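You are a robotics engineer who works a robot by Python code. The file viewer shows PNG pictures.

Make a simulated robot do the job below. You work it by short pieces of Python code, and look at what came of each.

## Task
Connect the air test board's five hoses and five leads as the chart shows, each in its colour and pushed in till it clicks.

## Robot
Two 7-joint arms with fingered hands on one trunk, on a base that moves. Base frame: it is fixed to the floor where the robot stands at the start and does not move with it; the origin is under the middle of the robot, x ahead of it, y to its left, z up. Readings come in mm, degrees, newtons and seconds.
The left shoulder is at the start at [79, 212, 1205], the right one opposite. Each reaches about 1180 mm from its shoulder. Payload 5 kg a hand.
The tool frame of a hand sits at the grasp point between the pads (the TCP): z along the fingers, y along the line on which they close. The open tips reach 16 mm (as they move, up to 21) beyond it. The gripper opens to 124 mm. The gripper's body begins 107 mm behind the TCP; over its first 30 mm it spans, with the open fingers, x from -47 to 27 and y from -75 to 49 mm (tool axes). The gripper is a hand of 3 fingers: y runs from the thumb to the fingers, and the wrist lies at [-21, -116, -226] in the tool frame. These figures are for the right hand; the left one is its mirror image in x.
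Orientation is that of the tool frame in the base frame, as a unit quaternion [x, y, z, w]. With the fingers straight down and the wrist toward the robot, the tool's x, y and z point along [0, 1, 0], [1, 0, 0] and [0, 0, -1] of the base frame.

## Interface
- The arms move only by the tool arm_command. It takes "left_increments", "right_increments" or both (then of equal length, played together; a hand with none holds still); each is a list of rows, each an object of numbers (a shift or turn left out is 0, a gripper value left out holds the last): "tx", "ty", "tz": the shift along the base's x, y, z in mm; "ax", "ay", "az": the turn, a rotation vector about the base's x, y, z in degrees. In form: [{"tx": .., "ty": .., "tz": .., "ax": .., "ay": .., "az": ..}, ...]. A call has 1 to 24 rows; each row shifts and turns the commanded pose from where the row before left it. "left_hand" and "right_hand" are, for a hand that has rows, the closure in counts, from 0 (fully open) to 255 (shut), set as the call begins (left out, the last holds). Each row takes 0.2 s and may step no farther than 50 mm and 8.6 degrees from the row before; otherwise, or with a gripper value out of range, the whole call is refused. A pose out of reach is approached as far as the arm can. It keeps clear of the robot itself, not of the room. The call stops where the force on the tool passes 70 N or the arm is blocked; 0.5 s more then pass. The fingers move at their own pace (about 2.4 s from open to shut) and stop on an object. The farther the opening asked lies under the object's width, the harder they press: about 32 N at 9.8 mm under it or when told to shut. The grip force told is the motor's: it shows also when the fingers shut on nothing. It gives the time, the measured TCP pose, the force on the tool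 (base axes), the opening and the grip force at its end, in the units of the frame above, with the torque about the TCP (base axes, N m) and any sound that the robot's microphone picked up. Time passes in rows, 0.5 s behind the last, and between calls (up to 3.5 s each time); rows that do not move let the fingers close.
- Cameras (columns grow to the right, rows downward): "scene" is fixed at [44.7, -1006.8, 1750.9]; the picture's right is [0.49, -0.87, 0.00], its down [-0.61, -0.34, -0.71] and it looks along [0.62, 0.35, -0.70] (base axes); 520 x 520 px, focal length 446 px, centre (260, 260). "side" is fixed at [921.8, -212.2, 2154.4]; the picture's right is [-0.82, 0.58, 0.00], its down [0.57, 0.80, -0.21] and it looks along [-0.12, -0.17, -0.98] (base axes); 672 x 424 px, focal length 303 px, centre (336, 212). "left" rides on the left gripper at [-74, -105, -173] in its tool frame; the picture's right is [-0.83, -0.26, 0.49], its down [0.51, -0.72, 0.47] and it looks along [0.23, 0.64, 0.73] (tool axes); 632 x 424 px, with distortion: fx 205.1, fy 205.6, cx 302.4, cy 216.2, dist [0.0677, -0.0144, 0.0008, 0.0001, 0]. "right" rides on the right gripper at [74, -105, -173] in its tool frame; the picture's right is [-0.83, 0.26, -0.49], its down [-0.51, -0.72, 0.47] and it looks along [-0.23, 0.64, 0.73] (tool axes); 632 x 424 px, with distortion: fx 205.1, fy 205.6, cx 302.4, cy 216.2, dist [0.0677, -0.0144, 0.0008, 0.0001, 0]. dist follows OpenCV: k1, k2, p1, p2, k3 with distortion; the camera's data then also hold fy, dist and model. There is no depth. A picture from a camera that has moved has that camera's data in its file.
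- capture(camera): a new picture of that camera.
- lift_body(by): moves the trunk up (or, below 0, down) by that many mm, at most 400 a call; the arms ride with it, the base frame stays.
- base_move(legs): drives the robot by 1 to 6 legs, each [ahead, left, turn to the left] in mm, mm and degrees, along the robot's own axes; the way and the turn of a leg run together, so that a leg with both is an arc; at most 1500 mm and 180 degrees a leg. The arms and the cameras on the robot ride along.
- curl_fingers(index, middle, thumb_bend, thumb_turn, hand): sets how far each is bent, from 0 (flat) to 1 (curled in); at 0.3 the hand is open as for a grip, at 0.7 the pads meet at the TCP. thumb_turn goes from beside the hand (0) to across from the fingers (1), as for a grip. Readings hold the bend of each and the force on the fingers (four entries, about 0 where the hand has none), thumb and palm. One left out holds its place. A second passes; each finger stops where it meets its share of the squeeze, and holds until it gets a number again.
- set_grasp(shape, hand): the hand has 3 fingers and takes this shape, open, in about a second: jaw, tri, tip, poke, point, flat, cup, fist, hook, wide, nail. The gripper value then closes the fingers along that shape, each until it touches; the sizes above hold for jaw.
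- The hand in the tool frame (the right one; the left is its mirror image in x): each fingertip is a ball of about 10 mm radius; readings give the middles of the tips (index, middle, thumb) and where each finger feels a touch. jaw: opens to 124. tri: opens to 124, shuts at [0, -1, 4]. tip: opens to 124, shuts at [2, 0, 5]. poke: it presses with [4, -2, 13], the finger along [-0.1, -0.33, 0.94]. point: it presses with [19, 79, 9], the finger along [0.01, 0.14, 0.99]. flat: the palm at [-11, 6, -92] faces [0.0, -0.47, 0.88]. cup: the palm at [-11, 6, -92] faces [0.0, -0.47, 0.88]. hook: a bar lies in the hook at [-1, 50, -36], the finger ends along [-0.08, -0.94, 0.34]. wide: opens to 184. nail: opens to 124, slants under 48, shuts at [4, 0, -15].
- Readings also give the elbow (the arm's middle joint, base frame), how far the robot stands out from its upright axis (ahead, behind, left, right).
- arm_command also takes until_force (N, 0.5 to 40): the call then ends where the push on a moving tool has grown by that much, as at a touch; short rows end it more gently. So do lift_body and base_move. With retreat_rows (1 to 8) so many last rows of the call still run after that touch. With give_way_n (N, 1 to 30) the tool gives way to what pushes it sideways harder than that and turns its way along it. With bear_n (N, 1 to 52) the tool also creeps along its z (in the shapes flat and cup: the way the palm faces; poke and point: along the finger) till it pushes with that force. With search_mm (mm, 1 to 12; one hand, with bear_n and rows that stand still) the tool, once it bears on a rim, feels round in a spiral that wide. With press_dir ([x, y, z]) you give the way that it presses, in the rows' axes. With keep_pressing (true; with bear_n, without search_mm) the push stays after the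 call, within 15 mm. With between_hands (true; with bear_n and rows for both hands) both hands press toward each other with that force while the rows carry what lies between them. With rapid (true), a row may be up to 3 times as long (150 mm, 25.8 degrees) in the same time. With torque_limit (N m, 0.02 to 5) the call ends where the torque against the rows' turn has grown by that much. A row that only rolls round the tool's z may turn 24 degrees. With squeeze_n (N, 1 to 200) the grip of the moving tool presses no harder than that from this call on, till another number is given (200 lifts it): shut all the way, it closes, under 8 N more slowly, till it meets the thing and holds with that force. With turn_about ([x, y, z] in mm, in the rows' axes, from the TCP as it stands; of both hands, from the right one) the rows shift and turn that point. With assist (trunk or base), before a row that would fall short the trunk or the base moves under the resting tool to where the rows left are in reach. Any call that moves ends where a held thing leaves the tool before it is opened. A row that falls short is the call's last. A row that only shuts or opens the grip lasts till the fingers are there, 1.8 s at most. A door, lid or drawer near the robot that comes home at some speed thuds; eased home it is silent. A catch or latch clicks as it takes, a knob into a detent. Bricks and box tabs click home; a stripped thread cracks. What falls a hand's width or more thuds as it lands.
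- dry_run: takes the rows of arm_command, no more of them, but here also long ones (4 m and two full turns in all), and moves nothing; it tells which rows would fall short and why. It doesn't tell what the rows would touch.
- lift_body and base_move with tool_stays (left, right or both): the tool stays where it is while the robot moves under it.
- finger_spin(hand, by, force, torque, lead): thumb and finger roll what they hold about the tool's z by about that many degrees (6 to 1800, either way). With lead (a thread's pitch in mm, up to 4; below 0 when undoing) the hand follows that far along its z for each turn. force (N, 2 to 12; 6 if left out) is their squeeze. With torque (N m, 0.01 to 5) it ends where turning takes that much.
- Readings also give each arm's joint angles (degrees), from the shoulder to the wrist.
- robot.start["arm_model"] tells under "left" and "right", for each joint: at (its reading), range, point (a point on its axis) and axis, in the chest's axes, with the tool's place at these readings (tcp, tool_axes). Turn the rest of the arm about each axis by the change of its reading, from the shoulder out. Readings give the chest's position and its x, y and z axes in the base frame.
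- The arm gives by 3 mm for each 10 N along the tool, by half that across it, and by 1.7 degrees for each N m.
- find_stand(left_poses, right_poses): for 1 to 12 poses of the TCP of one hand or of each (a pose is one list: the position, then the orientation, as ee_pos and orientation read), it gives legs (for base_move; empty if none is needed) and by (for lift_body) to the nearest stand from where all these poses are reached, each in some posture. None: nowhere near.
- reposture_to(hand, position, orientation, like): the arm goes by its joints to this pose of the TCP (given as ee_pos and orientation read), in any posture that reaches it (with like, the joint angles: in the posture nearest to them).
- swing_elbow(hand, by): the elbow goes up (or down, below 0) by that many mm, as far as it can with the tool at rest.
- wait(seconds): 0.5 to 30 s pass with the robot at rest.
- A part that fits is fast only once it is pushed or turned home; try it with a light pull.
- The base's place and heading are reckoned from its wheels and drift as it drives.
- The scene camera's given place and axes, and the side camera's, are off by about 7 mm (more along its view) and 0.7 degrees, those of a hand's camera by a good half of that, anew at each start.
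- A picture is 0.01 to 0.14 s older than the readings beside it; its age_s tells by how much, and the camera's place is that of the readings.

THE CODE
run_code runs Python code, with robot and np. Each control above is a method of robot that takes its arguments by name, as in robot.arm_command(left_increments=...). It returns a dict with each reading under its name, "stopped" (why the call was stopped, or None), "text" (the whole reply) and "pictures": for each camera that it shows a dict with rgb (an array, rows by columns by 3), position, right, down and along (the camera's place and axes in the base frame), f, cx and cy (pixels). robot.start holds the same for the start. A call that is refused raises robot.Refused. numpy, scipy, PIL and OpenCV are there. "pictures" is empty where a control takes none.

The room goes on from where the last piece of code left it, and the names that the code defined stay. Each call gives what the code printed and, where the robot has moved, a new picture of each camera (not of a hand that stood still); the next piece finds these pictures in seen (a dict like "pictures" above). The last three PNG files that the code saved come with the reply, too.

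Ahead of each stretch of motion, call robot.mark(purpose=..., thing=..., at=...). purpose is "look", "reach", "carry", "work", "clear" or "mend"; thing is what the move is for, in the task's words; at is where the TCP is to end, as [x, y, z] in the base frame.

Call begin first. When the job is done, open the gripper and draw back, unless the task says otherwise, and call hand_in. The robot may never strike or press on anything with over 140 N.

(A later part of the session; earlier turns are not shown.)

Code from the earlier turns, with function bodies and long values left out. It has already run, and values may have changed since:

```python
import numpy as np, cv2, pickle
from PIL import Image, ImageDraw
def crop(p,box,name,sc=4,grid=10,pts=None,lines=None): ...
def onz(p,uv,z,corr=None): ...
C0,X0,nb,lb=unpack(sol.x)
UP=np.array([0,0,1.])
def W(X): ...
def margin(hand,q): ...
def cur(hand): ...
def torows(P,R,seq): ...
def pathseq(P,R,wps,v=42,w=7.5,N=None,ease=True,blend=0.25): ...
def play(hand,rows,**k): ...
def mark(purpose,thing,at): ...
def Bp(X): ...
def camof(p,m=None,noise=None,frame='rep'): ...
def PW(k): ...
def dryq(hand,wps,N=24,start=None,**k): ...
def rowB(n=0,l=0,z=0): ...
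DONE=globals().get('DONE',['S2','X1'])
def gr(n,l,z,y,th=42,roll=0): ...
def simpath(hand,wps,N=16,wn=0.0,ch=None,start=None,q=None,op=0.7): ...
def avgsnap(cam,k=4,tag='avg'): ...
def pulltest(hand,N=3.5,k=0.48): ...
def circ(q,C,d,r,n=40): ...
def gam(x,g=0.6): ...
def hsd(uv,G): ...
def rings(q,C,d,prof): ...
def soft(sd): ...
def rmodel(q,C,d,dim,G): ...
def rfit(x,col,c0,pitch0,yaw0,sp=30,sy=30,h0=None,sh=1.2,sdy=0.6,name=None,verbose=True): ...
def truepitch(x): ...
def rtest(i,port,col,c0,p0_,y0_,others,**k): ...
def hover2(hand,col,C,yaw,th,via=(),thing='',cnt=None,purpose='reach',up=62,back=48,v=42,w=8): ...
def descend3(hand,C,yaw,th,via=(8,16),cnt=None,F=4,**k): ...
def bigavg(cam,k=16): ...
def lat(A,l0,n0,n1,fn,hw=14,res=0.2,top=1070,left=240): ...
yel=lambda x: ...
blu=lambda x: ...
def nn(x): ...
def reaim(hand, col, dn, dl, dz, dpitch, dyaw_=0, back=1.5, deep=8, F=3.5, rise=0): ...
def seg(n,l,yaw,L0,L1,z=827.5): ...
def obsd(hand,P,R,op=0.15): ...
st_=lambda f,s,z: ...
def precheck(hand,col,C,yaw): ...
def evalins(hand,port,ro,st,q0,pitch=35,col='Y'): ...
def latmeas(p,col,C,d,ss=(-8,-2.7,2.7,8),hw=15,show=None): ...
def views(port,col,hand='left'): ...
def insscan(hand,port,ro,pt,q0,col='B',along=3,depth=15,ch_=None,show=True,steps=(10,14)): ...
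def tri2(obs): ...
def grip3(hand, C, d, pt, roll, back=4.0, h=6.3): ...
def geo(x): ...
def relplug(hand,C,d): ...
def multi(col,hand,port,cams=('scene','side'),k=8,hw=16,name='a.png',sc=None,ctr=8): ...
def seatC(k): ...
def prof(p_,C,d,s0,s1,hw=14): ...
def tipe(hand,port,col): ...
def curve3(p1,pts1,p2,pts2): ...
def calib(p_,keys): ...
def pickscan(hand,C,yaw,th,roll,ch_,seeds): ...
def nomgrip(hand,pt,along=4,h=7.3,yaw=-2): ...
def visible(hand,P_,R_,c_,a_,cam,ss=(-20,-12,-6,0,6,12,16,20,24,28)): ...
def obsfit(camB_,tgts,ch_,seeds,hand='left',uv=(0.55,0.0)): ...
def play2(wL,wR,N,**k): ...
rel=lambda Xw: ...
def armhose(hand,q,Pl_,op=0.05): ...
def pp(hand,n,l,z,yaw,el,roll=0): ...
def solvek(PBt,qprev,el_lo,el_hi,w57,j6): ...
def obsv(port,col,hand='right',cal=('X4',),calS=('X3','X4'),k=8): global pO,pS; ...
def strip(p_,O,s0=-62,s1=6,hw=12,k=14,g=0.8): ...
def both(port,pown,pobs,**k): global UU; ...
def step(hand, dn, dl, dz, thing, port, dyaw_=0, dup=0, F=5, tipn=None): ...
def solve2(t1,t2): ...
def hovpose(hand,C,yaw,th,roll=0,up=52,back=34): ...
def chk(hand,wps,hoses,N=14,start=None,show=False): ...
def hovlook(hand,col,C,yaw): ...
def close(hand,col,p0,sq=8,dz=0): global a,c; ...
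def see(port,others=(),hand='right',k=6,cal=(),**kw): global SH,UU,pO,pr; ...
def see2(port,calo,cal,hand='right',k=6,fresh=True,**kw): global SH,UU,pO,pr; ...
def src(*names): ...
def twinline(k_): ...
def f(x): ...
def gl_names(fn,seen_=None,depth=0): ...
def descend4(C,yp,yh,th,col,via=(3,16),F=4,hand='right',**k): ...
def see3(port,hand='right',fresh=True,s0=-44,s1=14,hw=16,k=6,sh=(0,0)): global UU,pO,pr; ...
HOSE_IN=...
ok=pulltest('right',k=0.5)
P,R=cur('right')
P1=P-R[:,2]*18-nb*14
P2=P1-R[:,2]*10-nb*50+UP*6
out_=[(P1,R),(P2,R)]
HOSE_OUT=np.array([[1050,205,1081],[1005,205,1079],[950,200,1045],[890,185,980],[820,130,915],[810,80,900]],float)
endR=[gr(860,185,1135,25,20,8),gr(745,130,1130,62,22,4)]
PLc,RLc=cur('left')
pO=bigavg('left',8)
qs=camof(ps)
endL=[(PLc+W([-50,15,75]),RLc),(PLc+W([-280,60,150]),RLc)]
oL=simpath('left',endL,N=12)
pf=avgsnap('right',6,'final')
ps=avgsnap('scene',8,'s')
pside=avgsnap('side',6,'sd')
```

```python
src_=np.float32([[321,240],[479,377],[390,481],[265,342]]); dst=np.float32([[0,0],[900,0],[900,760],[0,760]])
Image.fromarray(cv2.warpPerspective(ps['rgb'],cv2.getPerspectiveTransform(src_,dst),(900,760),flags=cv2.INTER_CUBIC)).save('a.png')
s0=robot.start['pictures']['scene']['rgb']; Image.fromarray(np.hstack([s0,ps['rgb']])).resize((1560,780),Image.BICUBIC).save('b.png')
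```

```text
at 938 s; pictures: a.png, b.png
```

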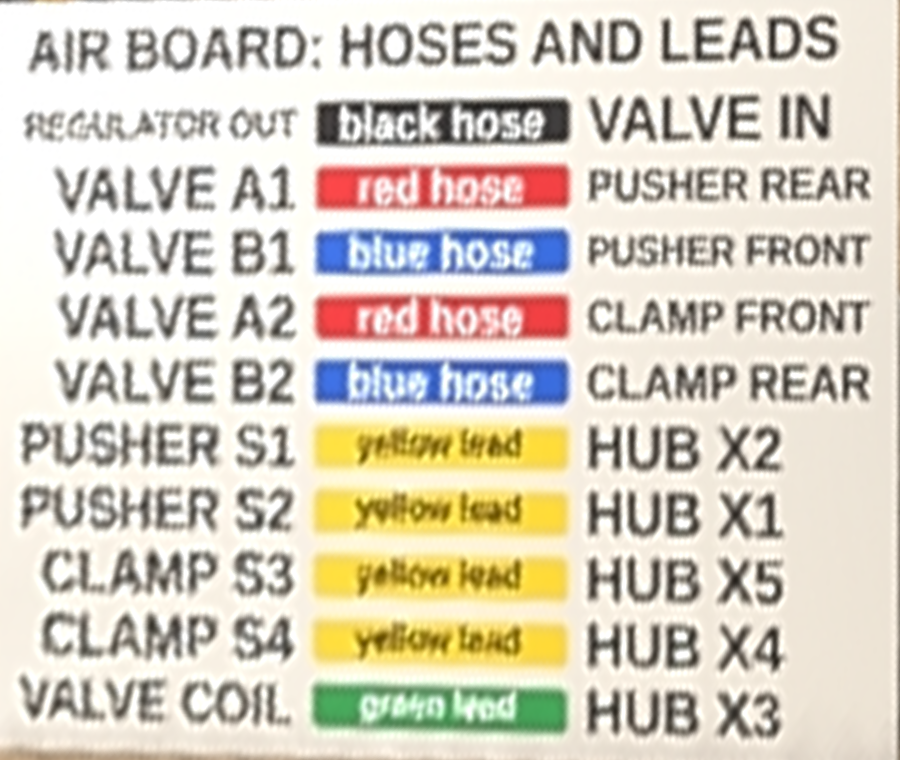

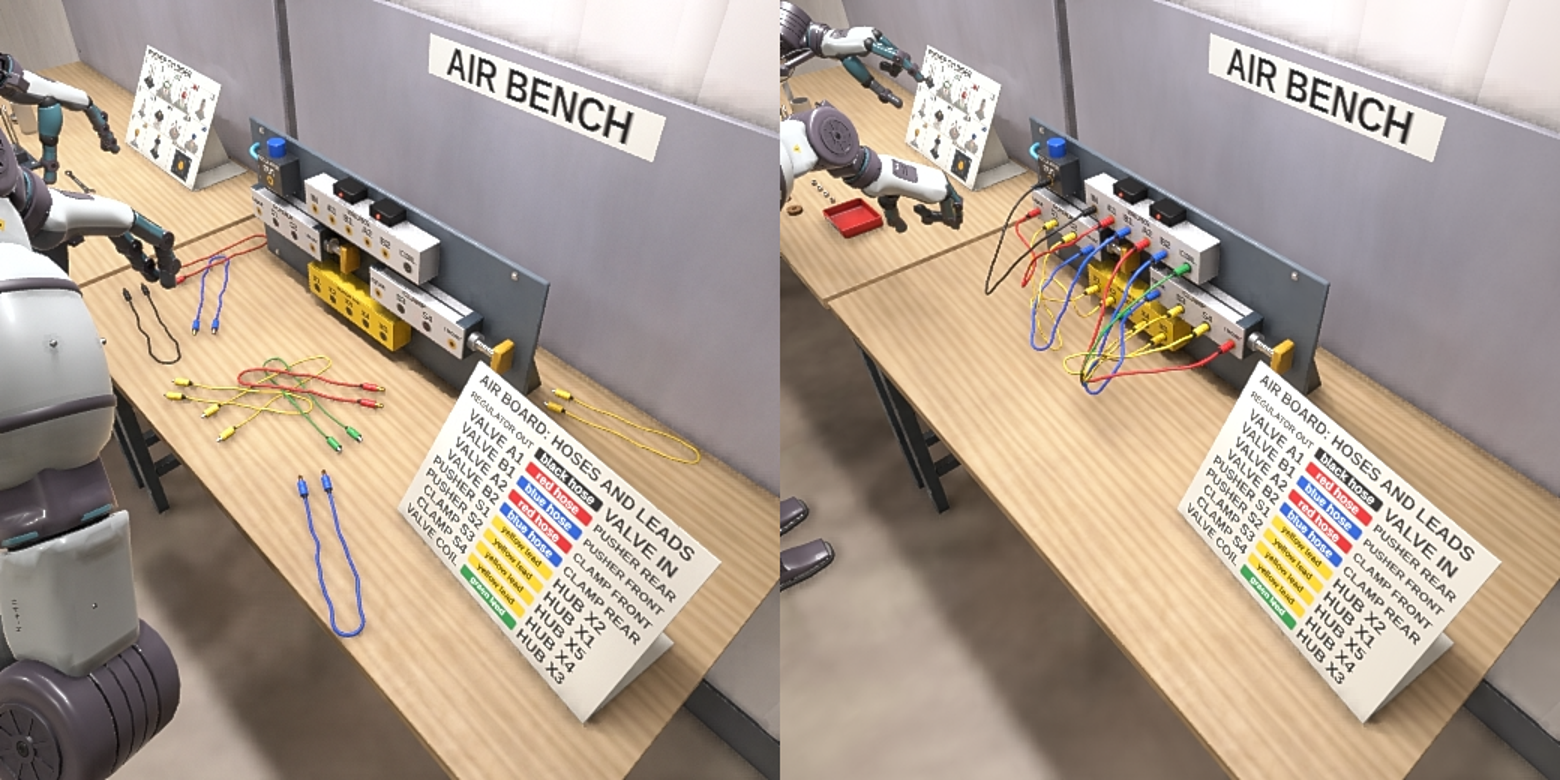

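Request:
hand_in()

```text
Handed in.
```

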